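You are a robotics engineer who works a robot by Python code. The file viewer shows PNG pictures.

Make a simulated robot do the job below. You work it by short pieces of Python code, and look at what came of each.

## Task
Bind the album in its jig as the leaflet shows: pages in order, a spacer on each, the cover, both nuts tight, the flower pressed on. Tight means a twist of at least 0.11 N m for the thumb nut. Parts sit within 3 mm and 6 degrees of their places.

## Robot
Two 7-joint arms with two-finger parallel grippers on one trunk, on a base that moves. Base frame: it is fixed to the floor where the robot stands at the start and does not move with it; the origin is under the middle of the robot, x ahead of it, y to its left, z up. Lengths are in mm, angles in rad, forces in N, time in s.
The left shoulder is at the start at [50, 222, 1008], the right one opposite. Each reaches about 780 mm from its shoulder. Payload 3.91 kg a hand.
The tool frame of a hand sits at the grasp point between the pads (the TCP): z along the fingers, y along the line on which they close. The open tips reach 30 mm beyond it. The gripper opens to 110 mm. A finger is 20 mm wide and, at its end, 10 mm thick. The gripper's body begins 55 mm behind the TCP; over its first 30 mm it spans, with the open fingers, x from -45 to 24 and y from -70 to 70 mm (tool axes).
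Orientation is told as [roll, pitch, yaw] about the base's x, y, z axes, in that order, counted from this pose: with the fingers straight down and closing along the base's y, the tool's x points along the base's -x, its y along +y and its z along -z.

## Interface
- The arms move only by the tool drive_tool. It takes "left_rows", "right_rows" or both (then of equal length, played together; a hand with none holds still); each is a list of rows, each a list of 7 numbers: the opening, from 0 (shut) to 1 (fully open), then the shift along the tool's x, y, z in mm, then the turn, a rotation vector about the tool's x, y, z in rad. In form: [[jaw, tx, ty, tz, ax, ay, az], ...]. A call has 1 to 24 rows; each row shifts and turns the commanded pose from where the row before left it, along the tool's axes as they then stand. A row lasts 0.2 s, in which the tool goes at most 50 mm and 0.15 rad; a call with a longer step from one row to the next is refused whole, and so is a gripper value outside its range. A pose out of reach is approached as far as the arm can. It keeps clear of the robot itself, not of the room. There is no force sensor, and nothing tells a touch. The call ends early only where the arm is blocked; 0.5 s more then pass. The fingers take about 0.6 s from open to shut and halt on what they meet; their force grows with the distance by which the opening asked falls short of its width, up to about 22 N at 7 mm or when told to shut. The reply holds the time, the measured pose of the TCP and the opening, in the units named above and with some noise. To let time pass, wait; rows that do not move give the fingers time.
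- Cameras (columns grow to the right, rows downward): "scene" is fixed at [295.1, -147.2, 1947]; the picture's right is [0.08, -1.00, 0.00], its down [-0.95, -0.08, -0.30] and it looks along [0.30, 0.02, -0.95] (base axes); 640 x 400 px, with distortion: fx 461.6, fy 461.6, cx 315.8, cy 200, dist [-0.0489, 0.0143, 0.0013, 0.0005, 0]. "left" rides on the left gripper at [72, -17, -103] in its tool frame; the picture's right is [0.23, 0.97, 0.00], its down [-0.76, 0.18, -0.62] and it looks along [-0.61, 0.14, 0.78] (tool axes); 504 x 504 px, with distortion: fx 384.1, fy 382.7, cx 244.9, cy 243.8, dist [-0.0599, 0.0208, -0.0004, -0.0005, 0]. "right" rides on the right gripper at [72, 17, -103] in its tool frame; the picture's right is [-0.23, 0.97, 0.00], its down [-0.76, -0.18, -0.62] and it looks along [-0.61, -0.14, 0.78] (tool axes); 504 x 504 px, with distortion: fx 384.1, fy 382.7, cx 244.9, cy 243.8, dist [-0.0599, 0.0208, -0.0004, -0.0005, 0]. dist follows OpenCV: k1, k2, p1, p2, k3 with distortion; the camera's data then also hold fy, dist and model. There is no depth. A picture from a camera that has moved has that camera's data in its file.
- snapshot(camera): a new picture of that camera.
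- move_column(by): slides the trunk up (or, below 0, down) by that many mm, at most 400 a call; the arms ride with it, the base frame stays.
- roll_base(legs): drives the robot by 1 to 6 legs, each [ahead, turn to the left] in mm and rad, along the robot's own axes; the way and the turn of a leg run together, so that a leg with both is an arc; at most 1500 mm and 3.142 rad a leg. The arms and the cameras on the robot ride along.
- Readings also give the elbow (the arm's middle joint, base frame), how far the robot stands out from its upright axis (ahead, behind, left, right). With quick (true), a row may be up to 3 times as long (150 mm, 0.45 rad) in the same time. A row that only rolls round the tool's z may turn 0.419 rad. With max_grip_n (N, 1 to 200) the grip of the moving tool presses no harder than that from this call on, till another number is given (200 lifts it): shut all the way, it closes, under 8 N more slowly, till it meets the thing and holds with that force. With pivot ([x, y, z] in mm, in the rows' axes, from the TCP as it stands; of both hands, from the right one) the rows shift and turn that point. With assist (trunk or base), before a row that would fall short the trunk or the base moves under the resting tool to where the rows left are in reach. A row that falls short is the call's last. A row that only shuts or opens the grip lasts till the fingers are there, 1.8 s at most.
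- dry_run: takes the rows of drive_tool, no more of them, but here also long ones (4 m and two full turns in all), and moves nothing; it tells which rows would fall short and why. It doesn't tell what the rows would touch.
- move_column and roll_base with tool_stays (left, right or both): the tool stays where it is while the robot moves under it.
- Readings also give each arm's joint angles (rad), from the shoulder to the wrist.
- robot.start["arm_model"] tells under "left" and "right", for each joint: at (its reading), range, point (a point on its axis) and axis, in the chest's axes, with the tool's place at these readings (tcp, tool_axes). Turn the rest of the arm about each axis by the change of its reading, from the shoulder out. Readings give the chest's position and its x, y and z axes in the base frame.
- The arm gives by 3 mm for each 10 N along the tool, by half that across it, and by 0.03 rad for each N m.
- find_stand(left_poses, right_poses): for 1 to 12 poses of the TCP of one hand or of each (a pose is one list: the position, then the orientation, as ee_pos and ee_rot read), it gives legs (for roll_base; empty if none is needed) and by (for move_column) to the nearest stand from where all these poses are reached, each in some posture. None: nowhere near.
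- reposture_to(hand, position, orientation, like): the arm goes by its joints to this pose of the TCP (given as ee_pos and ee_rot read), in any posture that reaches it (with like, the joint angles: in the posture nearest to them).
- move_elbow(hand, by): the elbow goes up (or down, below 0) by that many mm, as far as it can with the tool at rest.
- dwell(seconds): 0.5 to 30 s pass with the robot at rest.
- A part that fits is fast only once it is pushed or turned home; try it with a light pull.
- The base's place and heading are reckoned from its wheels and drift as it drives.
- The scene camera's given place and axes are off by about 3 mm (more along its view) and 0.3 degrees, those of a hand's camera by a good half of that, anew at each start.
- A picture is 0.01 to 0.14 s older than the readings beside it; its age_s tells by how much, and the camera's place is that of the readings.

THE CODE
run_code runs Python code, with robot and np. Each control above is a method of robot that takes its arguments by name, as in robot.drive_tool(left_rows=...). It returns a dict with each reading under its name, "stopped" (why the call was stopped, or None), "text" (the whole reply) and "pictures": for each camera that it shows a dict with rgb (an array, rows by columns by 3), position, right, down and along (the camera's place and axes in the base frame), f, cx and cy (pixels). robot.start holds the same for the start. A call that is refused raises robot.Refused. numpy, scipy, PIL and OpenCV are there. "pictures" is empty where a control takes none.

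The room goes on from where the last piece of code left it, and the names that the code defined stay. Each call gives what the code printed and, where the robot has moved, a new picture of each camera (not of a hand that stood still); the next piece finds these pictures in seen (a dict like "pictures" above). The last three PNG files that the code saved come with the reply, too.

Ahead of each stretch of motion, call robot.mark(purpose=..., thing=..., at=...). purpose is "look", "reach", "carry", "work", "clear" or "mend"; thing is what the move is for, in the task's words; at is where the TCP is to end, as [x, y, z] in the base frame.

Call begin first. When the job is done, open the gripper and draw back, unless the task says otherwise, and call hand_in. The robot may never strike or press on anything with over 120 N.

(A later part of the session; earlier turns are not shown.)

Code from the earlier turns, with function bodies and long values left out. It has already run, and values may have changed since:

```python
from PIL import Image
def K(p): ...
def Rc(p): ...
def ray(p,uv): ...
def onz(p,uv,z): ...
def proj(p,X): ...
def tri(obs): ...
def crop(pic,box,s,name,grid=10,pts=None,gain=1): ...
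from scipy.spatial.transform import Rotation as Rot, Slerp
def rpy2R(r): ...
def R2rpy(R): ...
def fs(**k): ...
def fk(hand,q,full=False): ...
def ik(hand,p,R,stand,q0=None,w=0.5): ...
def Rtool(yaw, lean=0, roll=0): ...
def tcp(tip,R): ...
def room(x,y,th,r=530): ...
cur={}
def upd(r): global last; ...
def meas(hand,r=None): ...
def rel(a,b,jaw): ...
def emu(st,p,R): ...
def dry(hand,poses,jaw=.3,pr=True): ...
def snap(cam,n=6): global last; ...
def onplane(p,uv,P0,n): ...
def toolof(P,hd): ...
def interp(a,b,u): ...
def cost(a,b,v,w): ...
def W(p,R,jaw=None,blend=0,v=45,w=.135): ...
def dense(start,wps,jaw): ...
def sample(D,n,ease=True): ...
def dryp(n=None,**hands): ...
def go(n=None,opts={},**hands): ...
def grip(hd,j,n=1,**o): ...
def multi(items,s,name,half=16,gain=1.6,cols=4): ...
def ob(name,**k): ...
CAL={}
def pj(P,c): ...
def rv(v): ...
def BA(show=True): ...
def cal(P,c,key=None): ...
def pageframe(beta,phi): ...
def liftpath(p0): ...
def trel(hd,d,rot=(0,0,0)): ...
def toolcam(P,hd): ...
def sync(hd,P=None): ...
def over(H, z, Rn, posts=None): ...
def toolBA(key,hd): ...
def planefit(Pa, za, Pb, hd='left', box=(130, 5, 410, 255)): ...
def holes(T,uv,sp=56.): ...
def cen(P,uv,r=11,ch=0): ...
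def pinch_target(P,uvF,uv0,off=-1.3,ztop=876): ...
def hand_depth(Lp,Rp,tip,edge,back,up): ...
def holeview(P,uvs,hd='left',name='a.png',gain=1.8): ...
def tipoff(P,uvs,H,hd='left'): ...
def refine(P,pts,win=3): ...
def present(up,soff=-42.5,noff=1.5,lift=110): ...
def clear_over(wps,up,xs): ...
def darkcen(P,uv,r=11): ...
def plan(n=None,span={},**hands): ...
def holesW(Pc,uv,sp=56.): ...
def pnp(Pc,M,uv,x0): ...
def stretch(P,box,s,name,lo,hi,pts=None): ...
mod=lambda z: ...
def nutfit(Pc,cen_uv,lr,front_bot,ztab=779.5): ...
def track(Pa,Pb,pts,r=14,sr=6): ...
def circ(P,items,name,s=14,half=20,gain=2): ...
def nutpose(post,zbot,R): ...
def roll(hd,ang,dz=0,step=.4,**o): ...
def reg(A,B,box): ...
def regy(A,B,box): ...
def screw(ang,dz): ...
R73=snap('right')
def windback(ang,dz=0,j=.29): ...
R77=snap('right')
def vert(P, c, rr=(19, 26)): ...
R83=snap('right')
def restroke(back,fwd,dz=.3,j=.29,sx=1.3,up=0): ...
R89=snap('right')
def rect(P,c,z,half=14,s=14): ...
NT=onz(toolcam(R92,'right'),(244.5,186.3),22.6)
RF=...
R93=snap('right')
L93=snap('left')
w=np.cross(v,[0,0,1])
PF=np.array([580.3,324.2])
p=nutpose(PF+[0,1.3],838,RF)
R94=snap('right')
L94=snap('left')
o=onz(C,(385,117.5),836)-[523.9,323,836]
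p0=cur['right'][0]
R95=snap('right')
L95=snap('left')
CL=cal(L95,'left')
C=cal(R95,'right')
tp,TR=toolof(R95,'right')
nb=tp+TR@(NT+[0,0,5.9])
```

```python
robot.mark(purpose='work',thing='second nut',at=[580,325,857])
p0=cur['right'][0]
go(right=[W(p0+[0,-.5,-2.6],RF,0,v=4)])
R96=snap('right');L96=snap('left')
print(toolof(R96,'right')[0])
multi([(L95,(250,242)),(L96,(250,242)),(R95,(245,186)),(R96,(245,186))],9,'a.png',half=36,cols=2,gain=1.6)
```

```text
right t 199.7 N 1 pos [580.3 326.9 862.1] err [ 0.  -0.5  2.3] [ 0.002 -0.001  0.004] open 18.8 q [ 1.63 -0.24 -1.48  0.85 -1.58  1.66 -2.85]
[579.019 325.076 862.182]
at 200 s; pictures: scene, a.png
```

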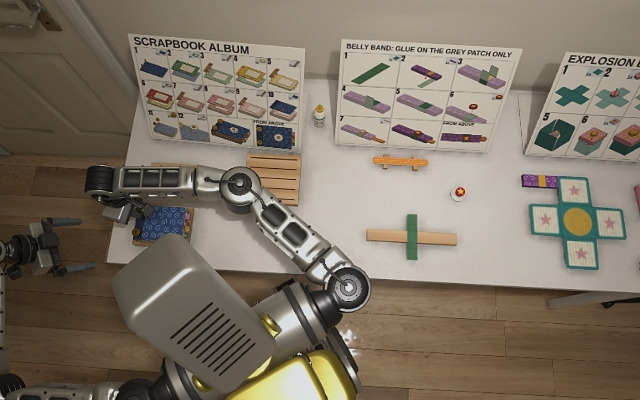

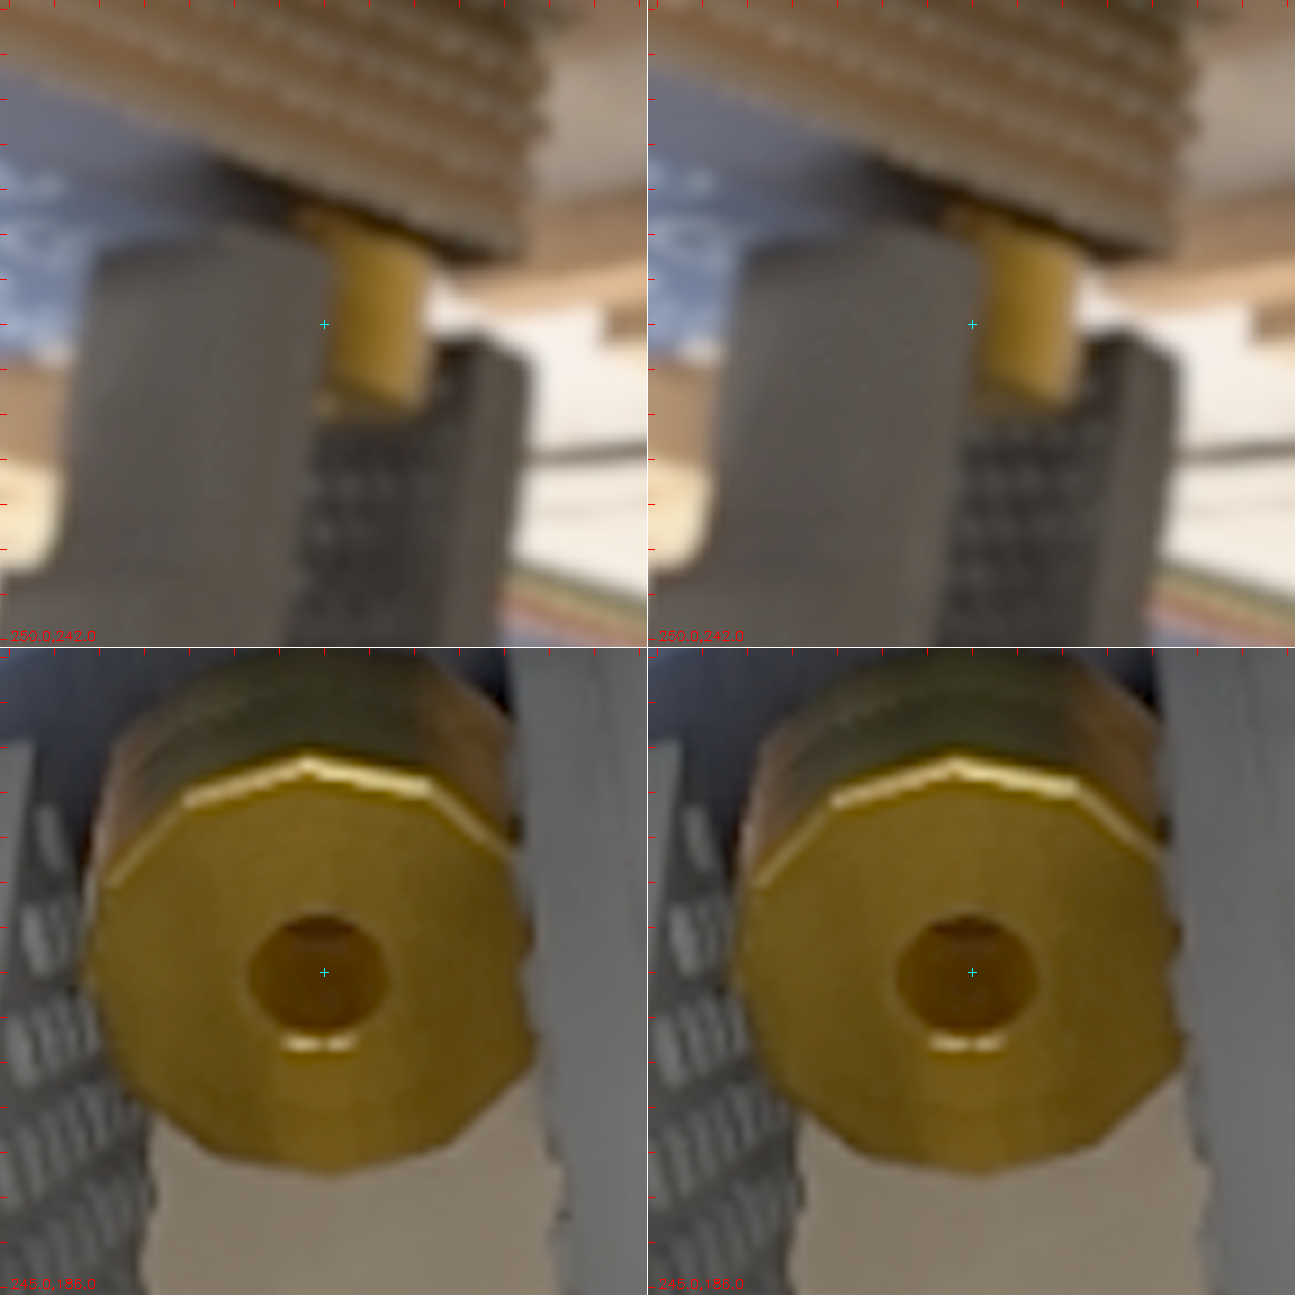

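```python
d=cur['right'][1].T@np.array([-.6,-1.9,0]); ang=5.76;n=14
rows=[[0,d[0],d[1],0,0,0,.14]]+[[0,0,0,0,0,0,(ang-.14)/n]]*n
print(robot.dry_run(right_rows=rows)['text'][:200])
r=upd(robot.drive_tool(right_rows=rows)); cur['right']=trel('right',d,[0,0,ang])
p,R=meas('right');print(r['stopped'],p,(p-cur['right'][0]).round(1),Rot.from_matrix(R@cur['right'][1].T).as_rotvec().round(3),r['right_opening'],r['right_joint angles'])
R97=snap('right');L97=snap('left')
print(toolof(R97,'right')[0])
multi([(L96,(250,242)),(L97,(250,242)),(R96,(245,186)),(R97,(245,186))],9,'a.png',half=36,cols=2,gain=1.6)
```

```text
every row is in reach
None [578.9 325.1 862.3] [-0.8 -0.4  2.5] [ 0.004 -0.005  0.009] 18.7 [1.644, -0.236, -1.517, 0.864, -1.546, 1.639, 2.911]
[579.412 325.455 862.644]
at 203 s; pictures: scene, right, a.png
```

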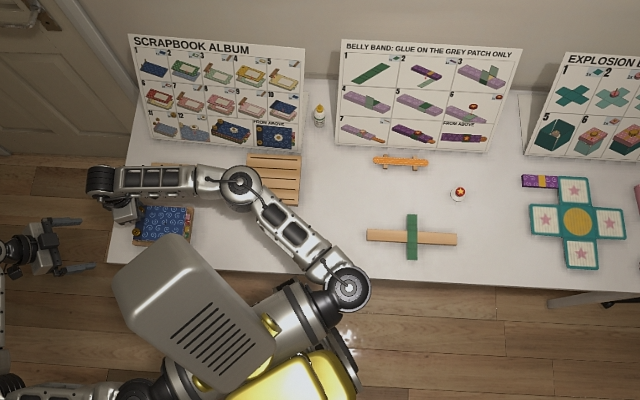

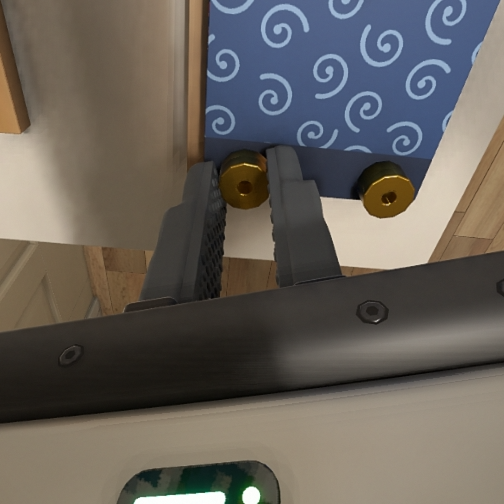

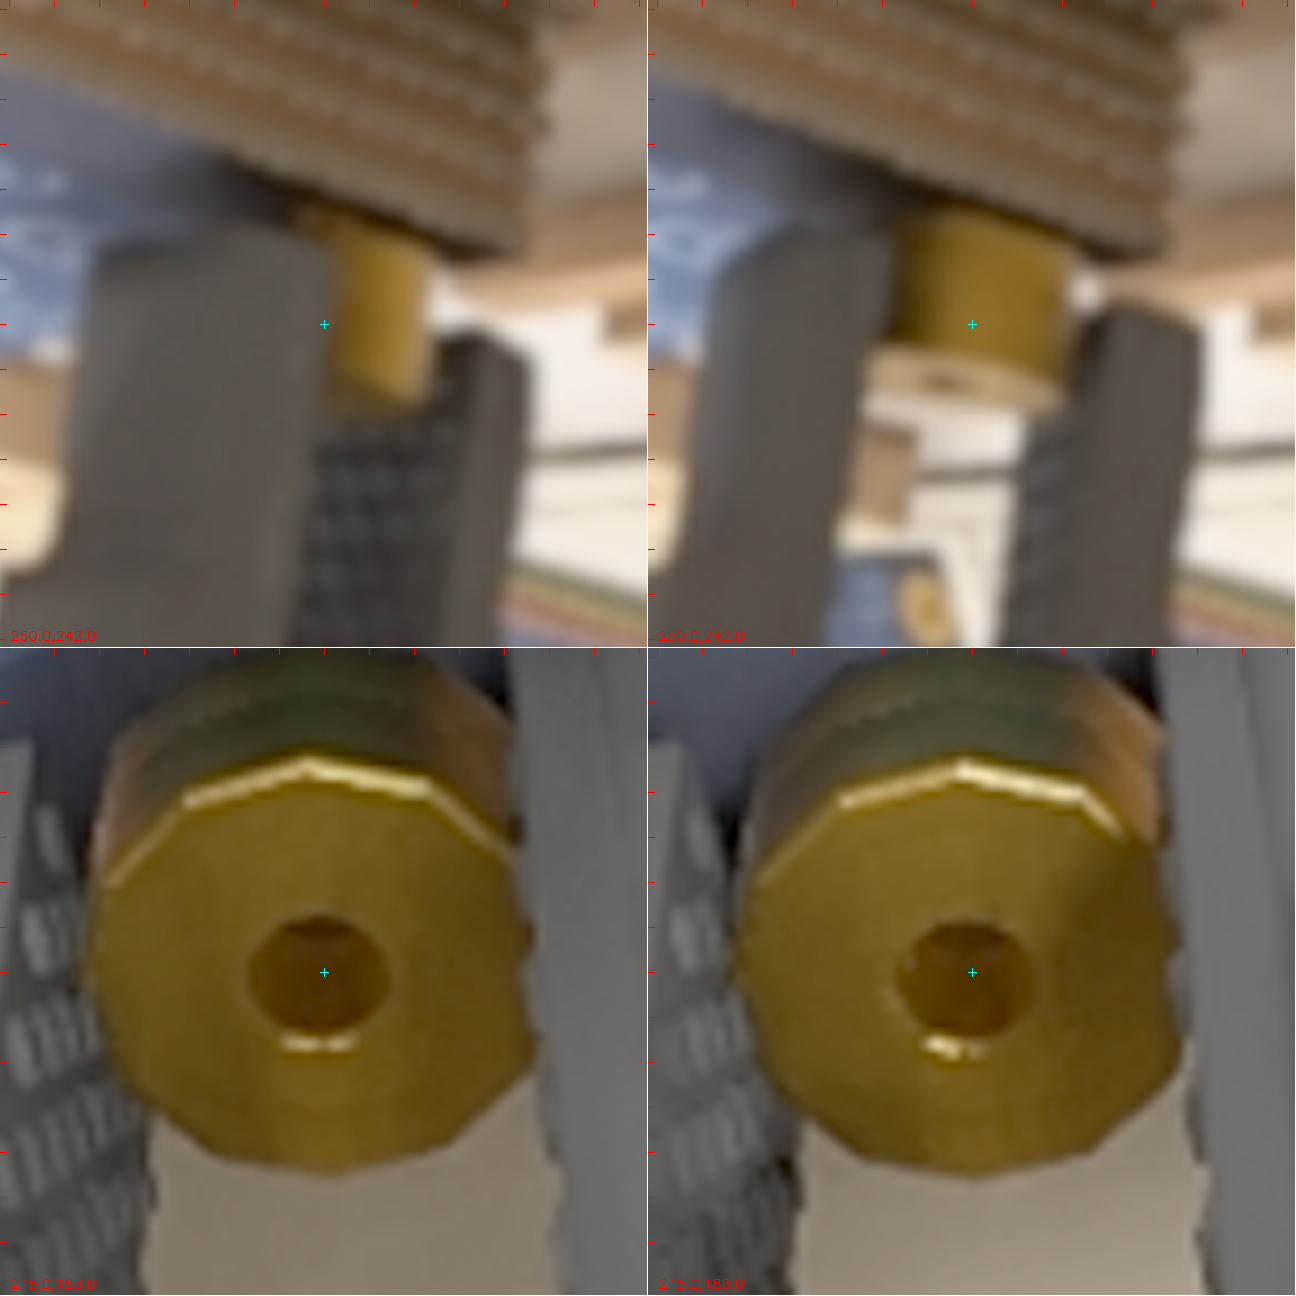

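```python
R98=restroke(5.76,5.76,dz=1.2,up=-.5,sx=1.0)
R99=snap('right');L99=snap('left')
print(toolof(R99,'right')[0])
multi([(L97,(250,242)),(L99,(250,242)),(R98,(245,188)),(R99,(245,188))],9,'a.png',half=36,cols=2,gain=1.6)
```

```text
None 207.6 [581.2 327.2 860.3] [580.  326.4 859.3] 17.8 -2.859
None [579.1 324.8 859.6] [-0.7 -0.7  1.5] [0.004 0.004 0.003] 17.7 2.913
[578.848 325.155 858.989]
at 211 s; pictures: scene, a.png
```

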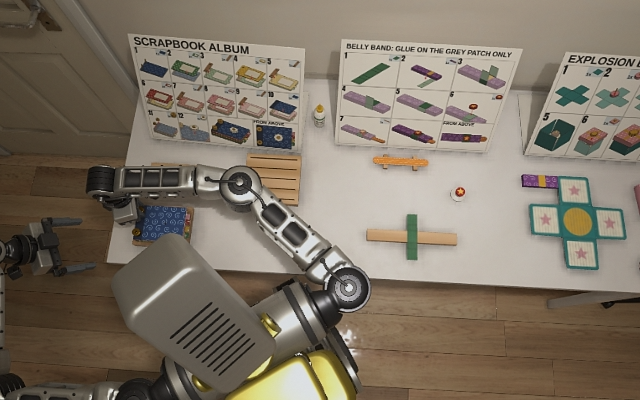

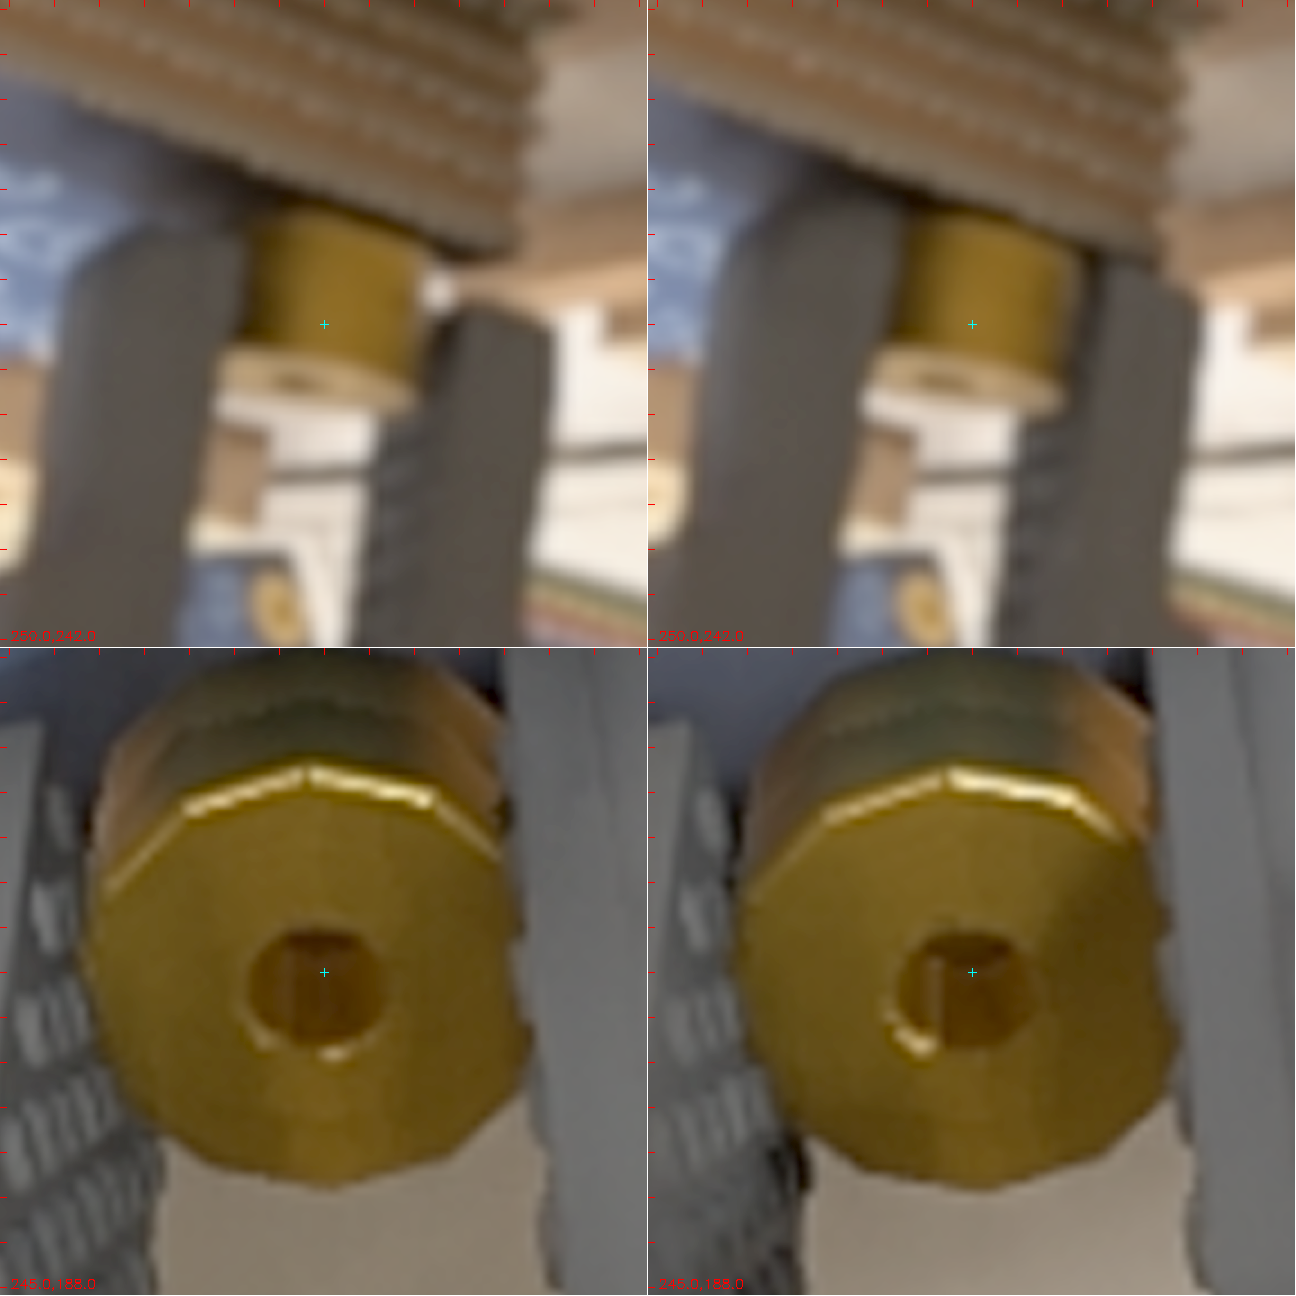

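```python
B2=dict(jigr=(280,178,300,212),stack=(250,200,272,228),mid=(215,195,240,218),nuttop=(241,243,257,253),nutbot=(244,226,260,236),bg=(278,250,300,262),n1=(172,218,200,236))
for nm,box in B2.items(): print(nm,[regy(L97,B,box) for B in (L93,L95,L96,L99)])
def col(P,u0,u1,v0,v1): return P['rgb'][v0:v1,u0:u1].astype(float).mean(1)
for P in (R96,R97,R98,R99):
    print(np.round(col(P,243,246,176,200)[:,0]).astype(int))
for P in (R73,R77,R83,R89):
    print(np.round(col(P,243,246,176,200)[:,0]).astype(int))
```

```text
jigr ['-0.3(0.87)', '0.2(0.91)', '-0.2(0.89)', '0.5(0.94)']
stack ['-0.3(0.80)', '-0.3(0.83)', '-0.6(0.82)', '1.0(0.84)']
mid ['-0.3(0.86)', '-0.2(0.79)', '-0.5(0.79)', '1.2(0.81)']
nuttop ['-4.0(0.14)', '-1.1(0.36)', '-1.4(0.26)', '-0.1(0.96)']
nutbot ['-0.3(0.78)', '0.1(0.88)', '-0.3(0.88)', '0.7(0.94)']
bg ['0.0(1.00)', '0.1(1.00)', '-0.1(1.00)', '0.1(1.00)']
n1 ['-0.1(0.96)', '0.0(0.99)', '-0.3(0.97)', '0.9(0.95)']
[ 72  71  72  71  41  28  30  38  39  38  36  36  36  38  39  39  40  67 123  73  69  71  71  71]
[ 80  80  81  81  68  38  34  35  40  42  40  40  40  41  42  44  43  57 117 115  74  74  73  72]
[73 73 72 72 71 72 70 52 29 28 34 40 40 38 37 37 38 40 41 41 54 79 72 71]
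[79 78 78 77 77 77 74 63 39 33 31 31 40 39 38 38 39 40 41 43 46 60 66 67]
[75 74 74 74 74 71 65 34 26 26 26 37 37 34 34 35 36 37 39 39 49 58 60 61]
[78 78 78 77 76 75 74 74 71 46 31 28 27 28 32 35 34 34 36 38 40 41 48 60]
[76 76 75 75 75 75 70 67 57 41 32 29 28 27 31 34 34 35 35 37 37 43 57 59]
[ 68  74  78  74  36  26  26  26  25  27  29  34  34  35  36  37  36  45  85 105 104 107 110 119]
at 211 s; pictures: none, as the robot has not moved
```

```python
R100=restroke(5.76,5.76,dz=1.8,up=.6,sx=.6)
R101=snap('right');L101=snap('left')
print(toolof(R101,'right')[0])
for nm,box in B2.items(): print(nm,[regy(L97,B,box) for B in (L99,L101)])
multi([(L99,(250,242)),(L101,(250,242)),(R100,(245,188)),(R101,(245,188))],9,'a.png',half=36,cols=2,gain=1.6)
```

```text
None 215.6 [580.3 325.6 859.1] [580.  326.  858.7] 19.1 -2.859
None [579.7 326.5 858.3] [-0.2  1.1  1.4] [ 0.003 -0.003  0.008] 19.0 2.913
[579.304 325.669 859.486]
jigr ['0.5(0.94)', '0.3(0.92)']
stack ['1.0(0.84)', '0.3(0.91)']
mid ['1.2(0.81)', '0.3(0.91)']
nuttop ['-0.1(0.96)', '-1.5(0.91)']
nutbot ['0.7(0.94)', '-0.4(0.87)']
bg ['0.1(1.00)', '0.1(1.00)']
n1 ['0.9(0.95)', '0.2(0.98)']
at 219 s; pictures: scene, a.png
```

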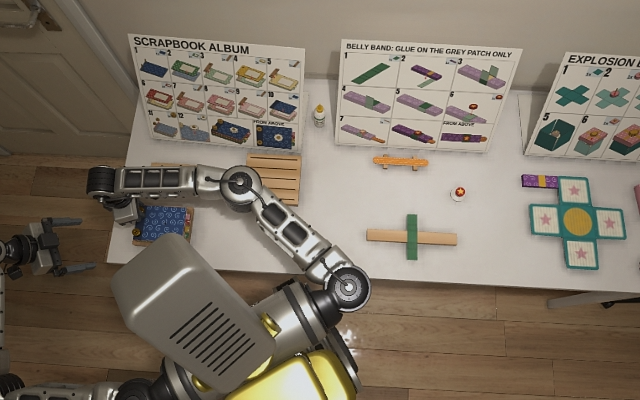

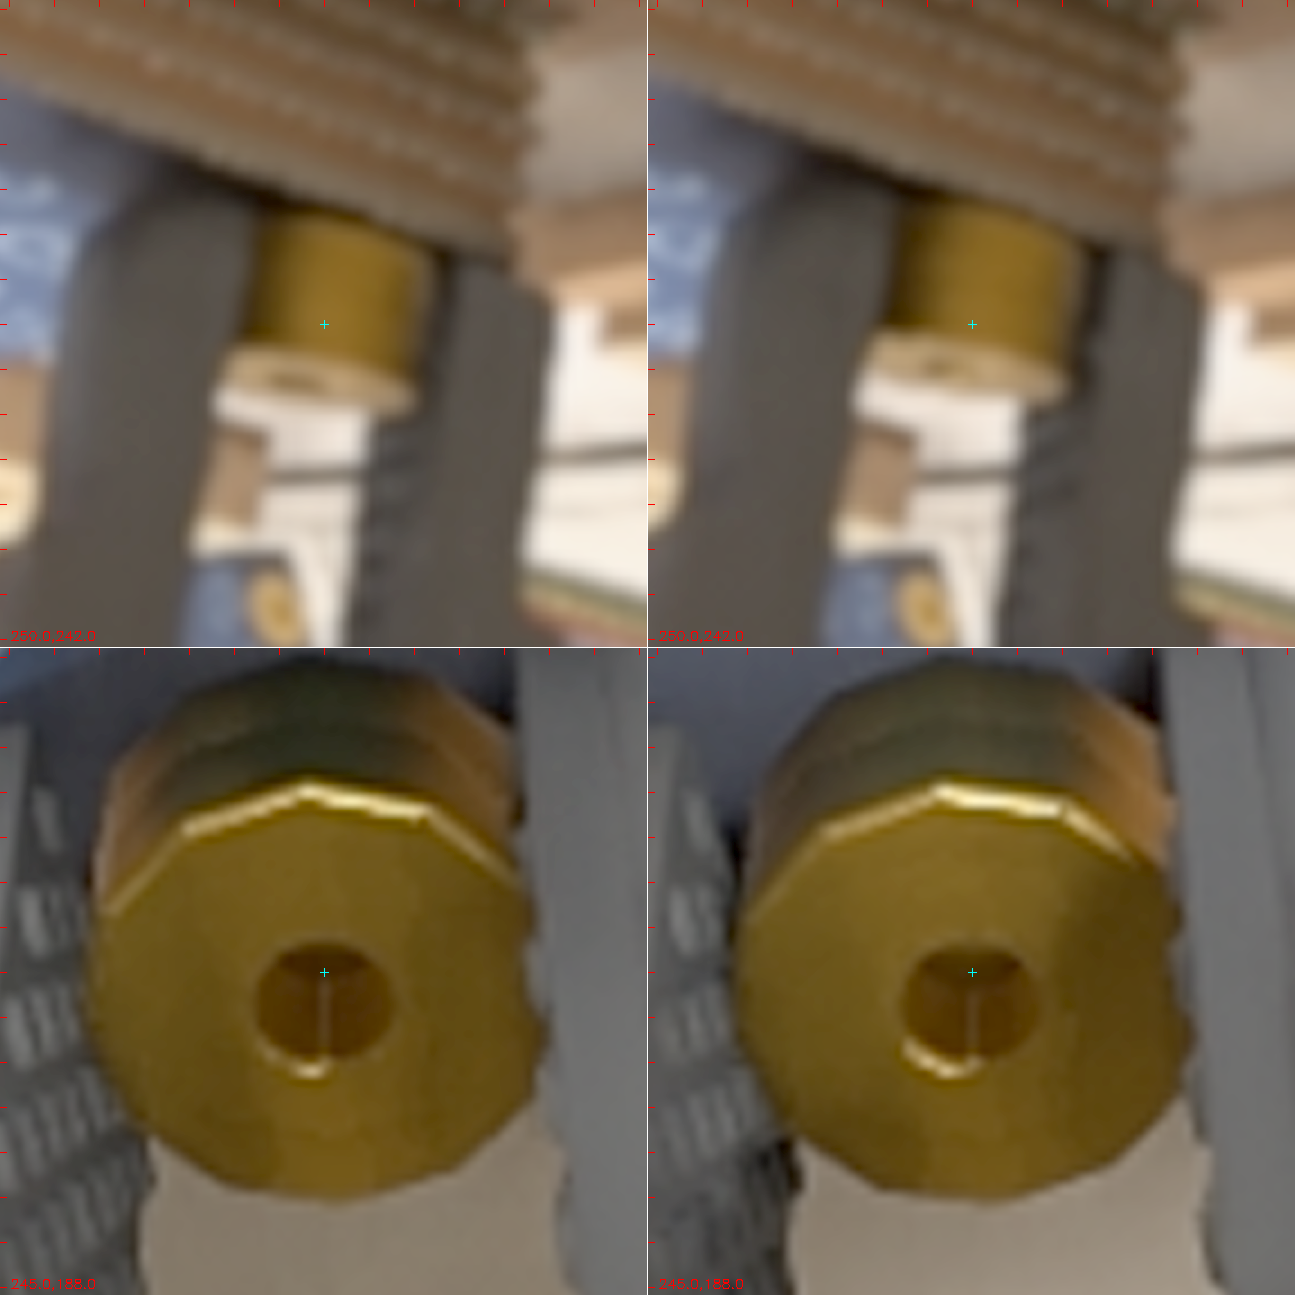

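```python
R102=restroke(5.76,5.76,dz=1.6,up=.8,sx=.6)
R103=snap('right');L103=snap('left')
print(toolof(R103,'right')[0])
for nm,box in B2.items(): print(nm,[regy(L97,B,box) for B in (L101,L103)])
multi([(L101,(250,242)),(L103,(250,242)),(R102,(245,188)),(R103,(245,188))],9,'a.png',half=36,cols=2,gain=1.6)
for P in (R101,R103,R83,R89):
    print(np.round(col(P,243,246,176,200)[:,0]).astype(int))
```

```text
None 223.6 [581.1 324.7 859.7] [580.1 326.  857.7] 19.1 -2.861
None [578.7 324.4 859.6] [-1.3 -1.   3.5] [ 0.005 -0.002  0.004] 19.0 2.915
[578.836 326.317 859.153]
jigr ['0.3(0.92)', '0.1(0.93)']
stack ['0.3(0.91)', '0.1(0.87)']
mid ['0.3(0.91)', '0.1(0.90)']
nuttop ['-1.5(0.91)', '-2.6(0.90)']
nutbot ['-0.4(0.87)', '-0.5(0.65)']
bg ['0.1(1.00)', '0.0(1.00)']
n1 ['0.2(0.98)', '0.1(0.99)']
[ 84  85  86  84  81  80  79  79  77  60  44  36  34  33  38  42  43  43  43  44  45  52  91 117]
[ 83  84  83  81  79  78  77  78  77  61  46  37  35  33  36  39  39  39  41  42  45  76 124  74]
[76 76 75 75 75 75 70 67 57 41 32 29 28 27 31 34 34 35 35 37 37 43 57 59]
[ 68  74  78  74  36  26  26  26  25  27  29  34  34  35  36  37  36  45  85 105 104 107 110 119]
at 227 s; pictures: scene, a.png
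```

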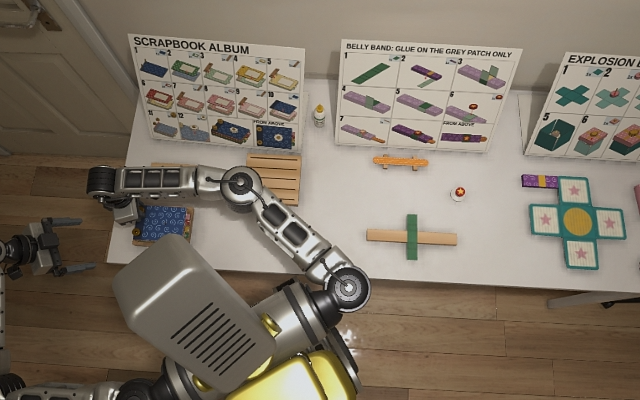

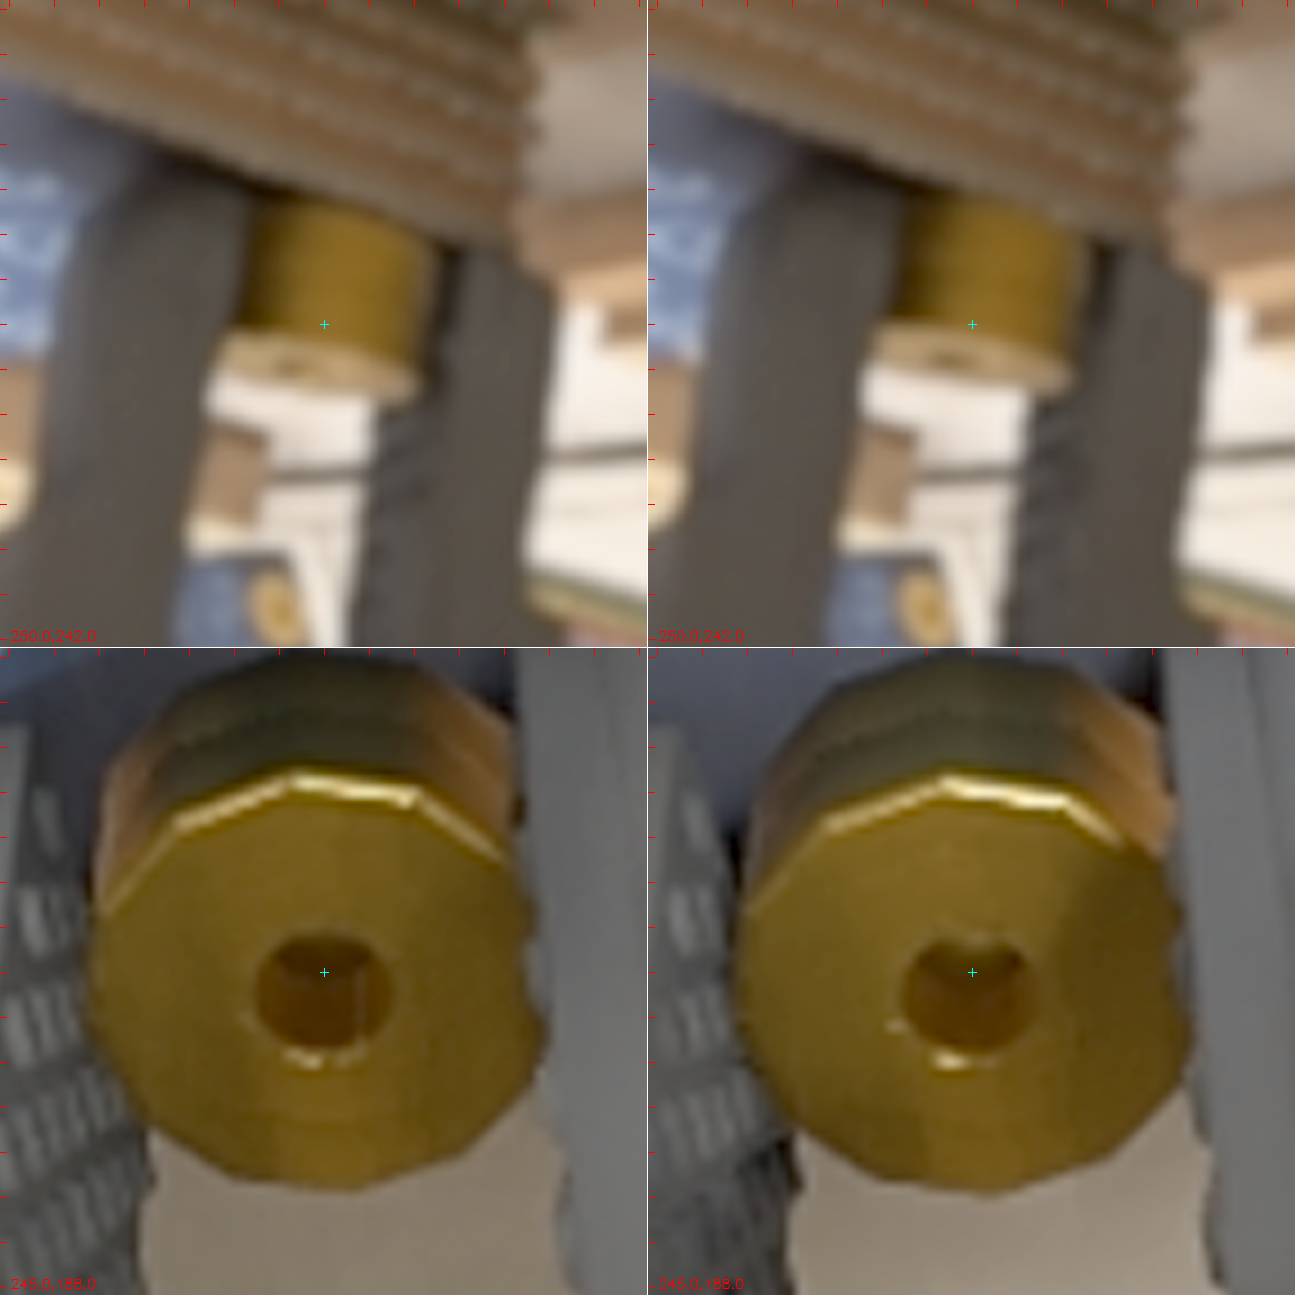

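```python
R104=restroke(5.76,3.403,dz=.9,up=.9,sx=.6)
R105=snap('right');L105=snap('left')
print(toolof(R105,'right')[0])
for nm,box in B2.items(): print(nm,[regy(L97,B,box) for B in (L103,L105)])
multi([(R104,(245,188)),(R105,(245,188))],9,'a.png',half=36,cols=2,gain=1.6)
```

```text
None 231.6 [579.  325.1 857. ] [580.1 326.  857. ] 17.6 -2.857
None [580.6 324.  857. ] [ 0.6 -1.4  0.9] [-0.002  0.001  0.008] 18.9 0.552
[579.977 323.872 857.622]
jigr ['0.1(0.93)', '-0.2(0.92)']
stack ['0.1(0.87)', '-0.3(0.80)']
mid ['0.1(0.90)', '-0.2(0.87)']
nuttop ['-2.6(0.90)', '0.3(0.30)']
nutbot ['-0.5(0.65)', '-1.5(0.36)']
bg ['0.0(1.00)', '0.0(1.00)']
n1 ['0.1(0.99)', '0.0(0.94)']
at 234 s; pictures: scene, right, a.png
```

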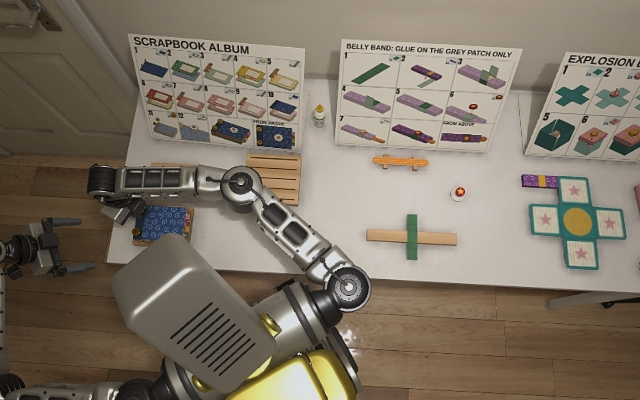

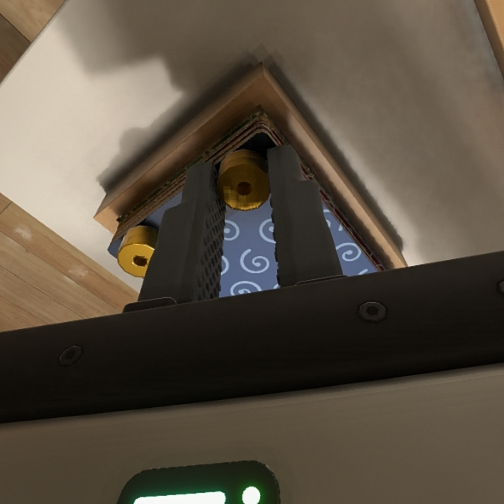

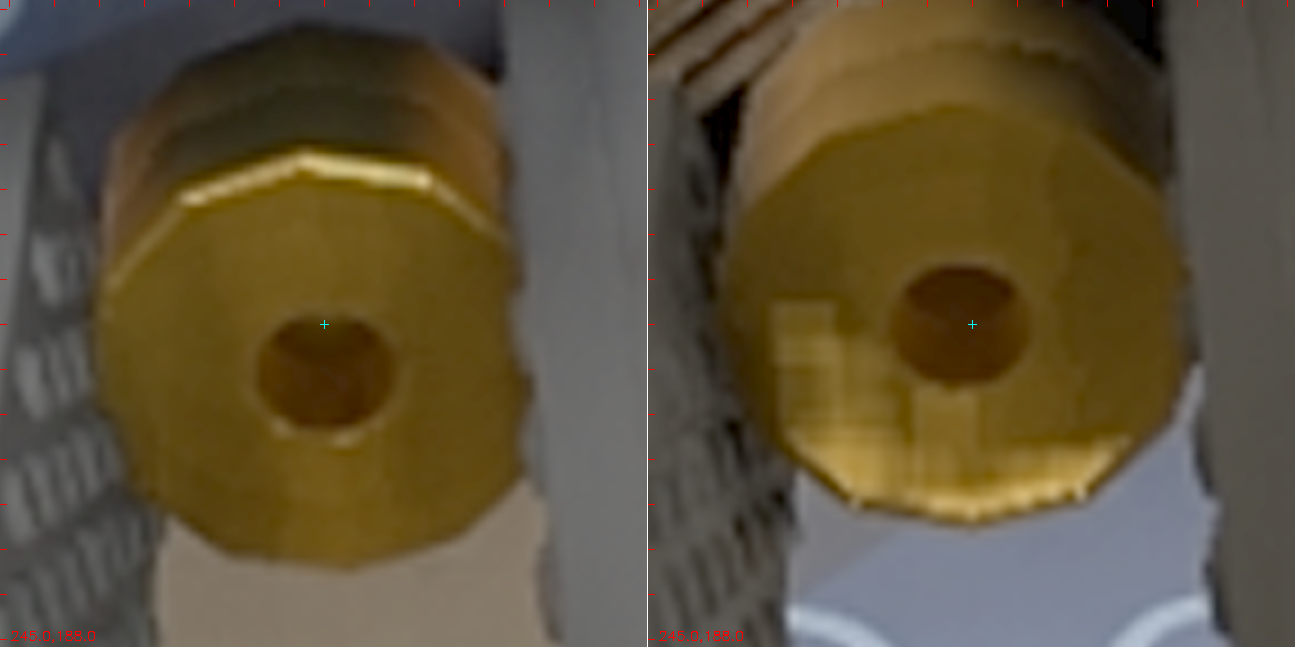

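```python
r=roll('right',.262)
R106=snap('right');L106=snap('left')
multi([(R105,(245,185)),(R106,(245,185))],9,'a.png',half=36,cols=2,gain=1.6)
Image.fromarray(np.hstack([rect(P,(580,324.5),836.5,s=20) for P in (R105,R106)])).save('b.png')
```

```text
None t 234.4 [580.2 324.2 857.1] err [ 0.2 -1.2  1. ] [-0.002  0.001  0.003] open 18.3 q7 0.82
at 234 s; pictures: scene, right, a.png, b.png
```

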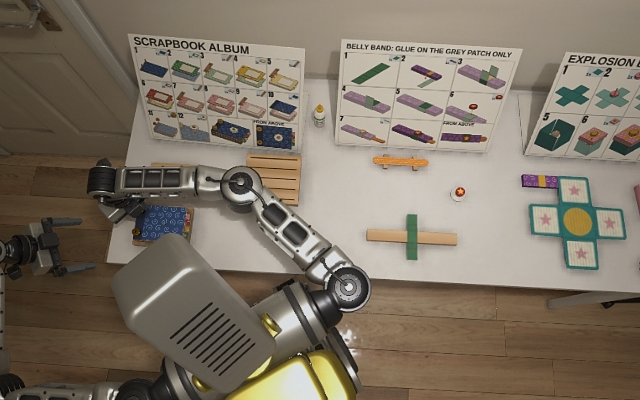

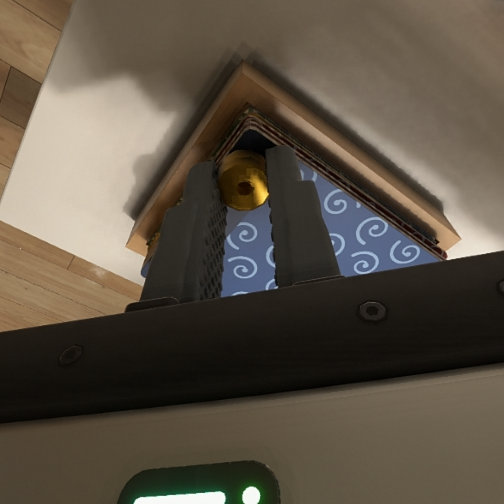

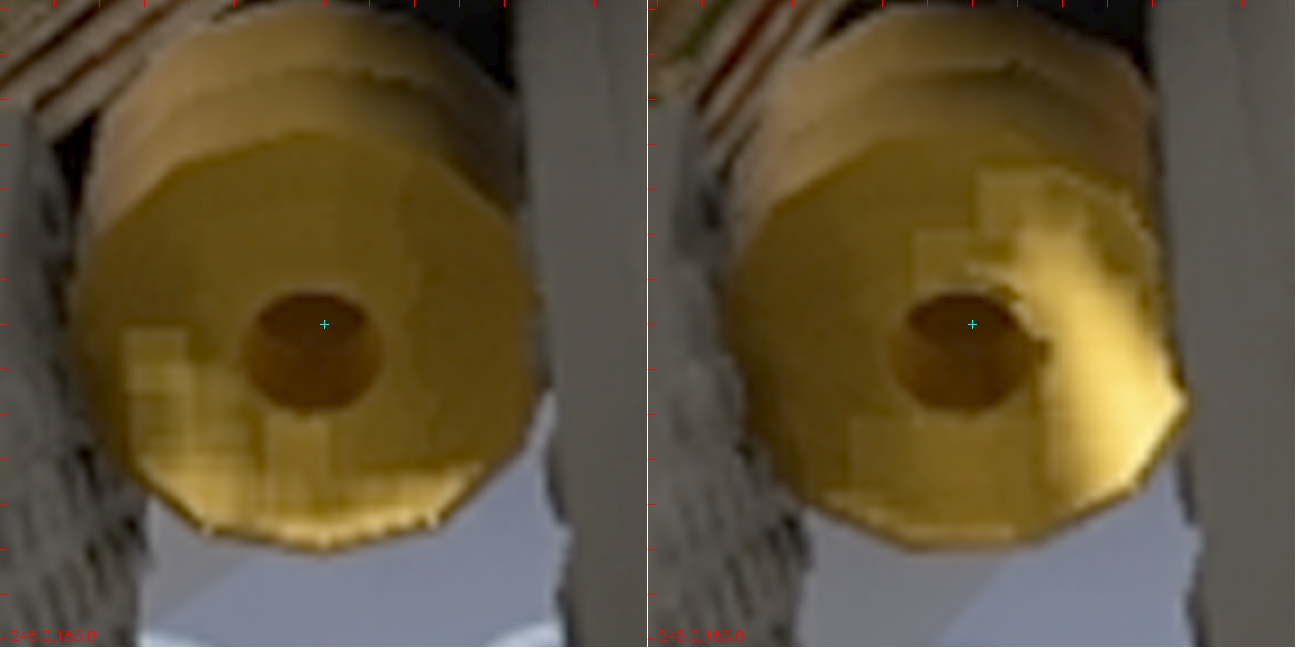

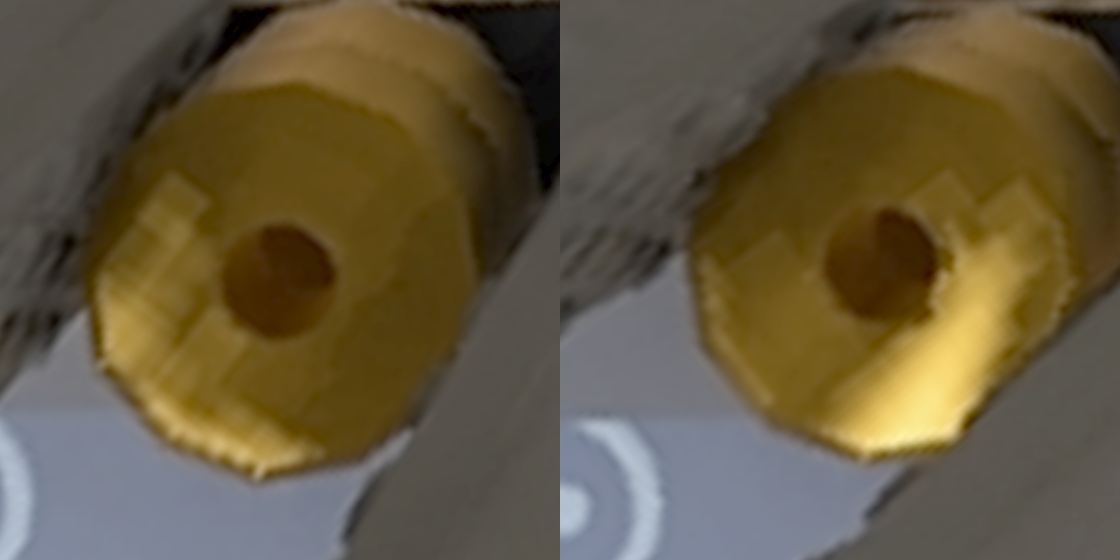

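```python
r=roll('right',.262)
R107=snap('right');L107=snap('left')
Image.fromarray(np.hstack([rect(P,(580,324.5),836.5,s=15) for P in (R105,R106,R107)])).save('b.png')
S=snap('scene'); crop(S,(200,160,250,205),16,'a.png')
print(CAL['X']['flower'])
```

```text
None t 235.1 [578.6 323.8 856. ] err [-1.4 -1.6 -0.1] [0.002 0.    0.015] open 18.3 q7 1.073
[688.362 135.603 788.516]
at 235 s; pictures: scene, right, b.png, a.png
```

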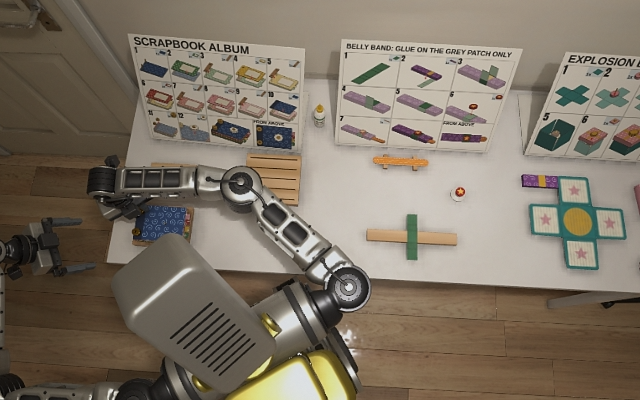

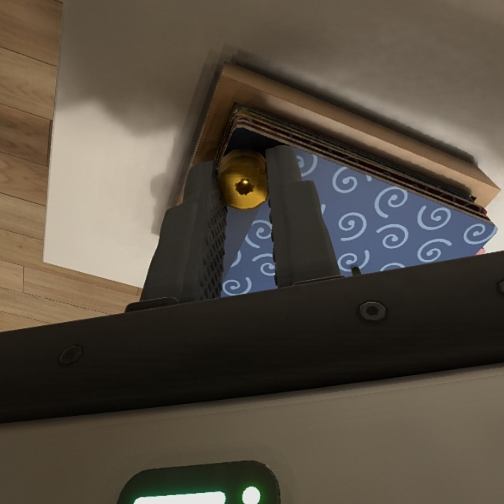

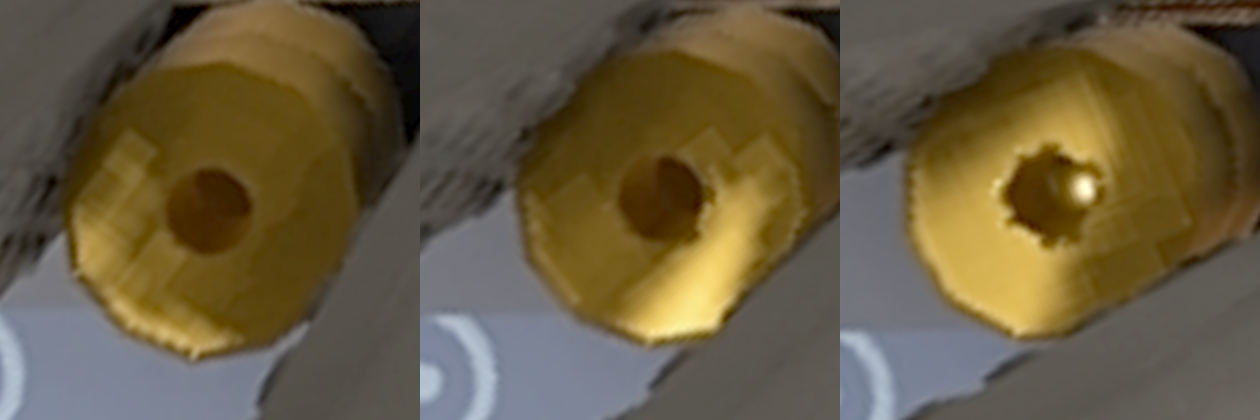

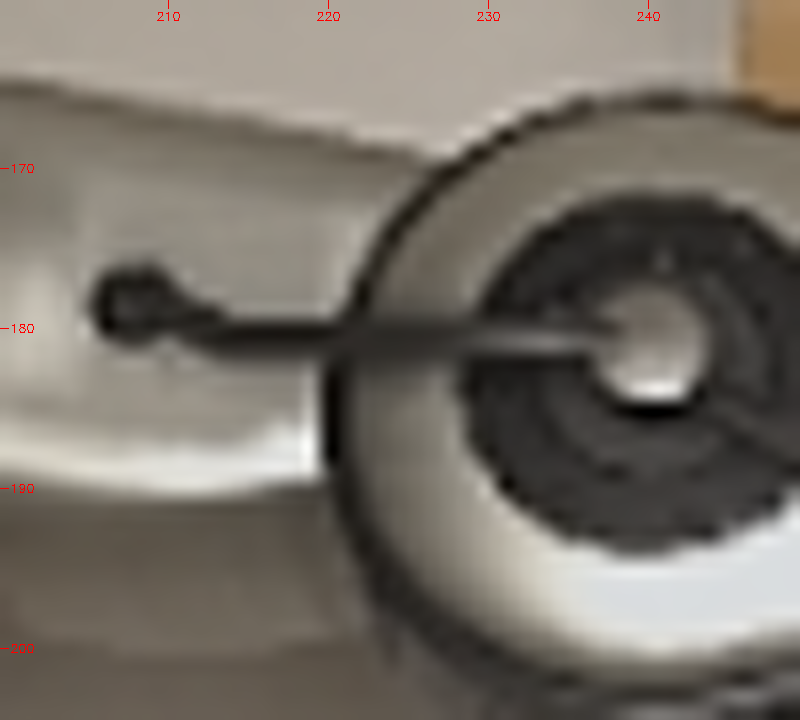

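```python
import re
FL=np.array(CAL['X']['flower']); cand=[]
for k,P in list(globals().items()):
    if isinstance(P,dict) and 'rgb' in P and 'position' in P and P['rgb'].shape[0]==504 and re.match(r'^[LR]\d+$',k):
        hd='left' if k[0]=='L' else 'right'
        try: Cc=cal(P,hd)
        except Exception as e: continue
        d=FL-Cc['position']
        if d@Cc['along']<50: continue
        uv=proj(Cc,FL)
        if 10<uv[0]<494 and 10<uv[1]<290: cand.append((round(np.linalg.norm(d)),k,uv.round(1)))
cand.sort(key=lambda t:t[0]); print(cand)
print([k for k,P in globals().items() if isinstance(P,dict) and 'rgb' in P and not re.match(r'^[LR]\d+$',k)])
multi([(globals()[k],tuple(uv)) for d,k,uv in cand[:12]],4,'a.png',half=40,cols=4,gain=1.0)
```

```text
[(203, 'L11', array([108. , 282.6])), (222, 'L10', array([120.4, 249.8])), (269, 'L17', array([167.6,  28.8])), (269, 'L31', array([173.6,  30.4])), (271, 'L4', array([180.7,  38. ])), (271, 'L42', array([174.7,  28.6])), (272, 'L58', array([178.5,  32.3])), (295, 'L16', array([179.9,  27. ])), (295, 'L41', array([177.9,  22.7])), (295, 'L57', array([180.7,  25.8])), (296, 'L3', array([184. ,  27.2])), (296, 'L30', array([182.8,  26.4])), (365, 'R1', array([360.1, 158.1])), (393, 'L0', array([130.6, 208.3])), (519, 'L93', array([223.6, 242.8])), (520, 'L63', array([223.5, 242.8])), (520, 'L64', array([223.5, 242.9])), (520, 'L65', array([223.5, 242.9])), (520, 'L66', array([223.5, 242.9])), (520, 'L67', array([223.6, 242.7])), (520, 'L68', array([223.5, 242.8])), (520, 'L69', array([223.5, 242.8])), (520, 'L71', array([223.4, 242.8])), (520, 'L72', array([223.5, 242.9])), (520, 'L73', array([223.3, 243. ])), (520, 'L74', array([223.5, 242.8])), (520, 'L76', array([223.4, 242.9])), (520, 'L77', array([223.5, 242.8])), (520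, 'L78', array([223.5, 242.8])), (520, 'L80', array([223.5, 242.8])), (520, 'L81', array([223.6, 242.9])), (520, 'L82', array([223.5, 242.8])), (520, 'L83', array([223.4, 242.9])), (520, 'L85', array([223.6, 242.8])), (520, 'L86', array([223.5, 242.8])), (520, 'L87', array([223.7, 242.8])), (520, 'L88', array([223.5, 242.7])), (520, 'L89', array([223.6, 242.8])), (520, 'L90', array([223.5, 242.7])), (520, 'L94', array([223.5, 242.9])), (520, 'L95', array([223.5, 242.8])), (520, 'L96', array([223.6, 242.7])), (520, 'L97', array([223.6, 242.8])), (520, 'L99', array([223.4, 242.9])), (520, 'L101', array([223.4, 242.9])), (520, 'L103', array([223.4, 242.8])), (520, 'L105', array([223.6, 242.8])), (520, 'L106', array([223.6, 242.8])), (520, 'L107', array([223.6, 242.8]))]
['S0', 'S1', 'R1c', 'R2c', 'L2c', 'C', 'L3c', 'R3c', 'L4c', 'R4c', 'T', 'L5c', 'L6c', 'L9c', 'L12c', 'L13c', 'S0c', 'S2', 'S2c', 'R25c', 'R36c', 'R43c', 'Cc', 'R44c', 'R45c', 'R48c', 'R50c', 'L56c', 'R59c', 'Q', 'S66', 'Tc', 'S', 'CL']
at 235 s; pictures: a.png
```

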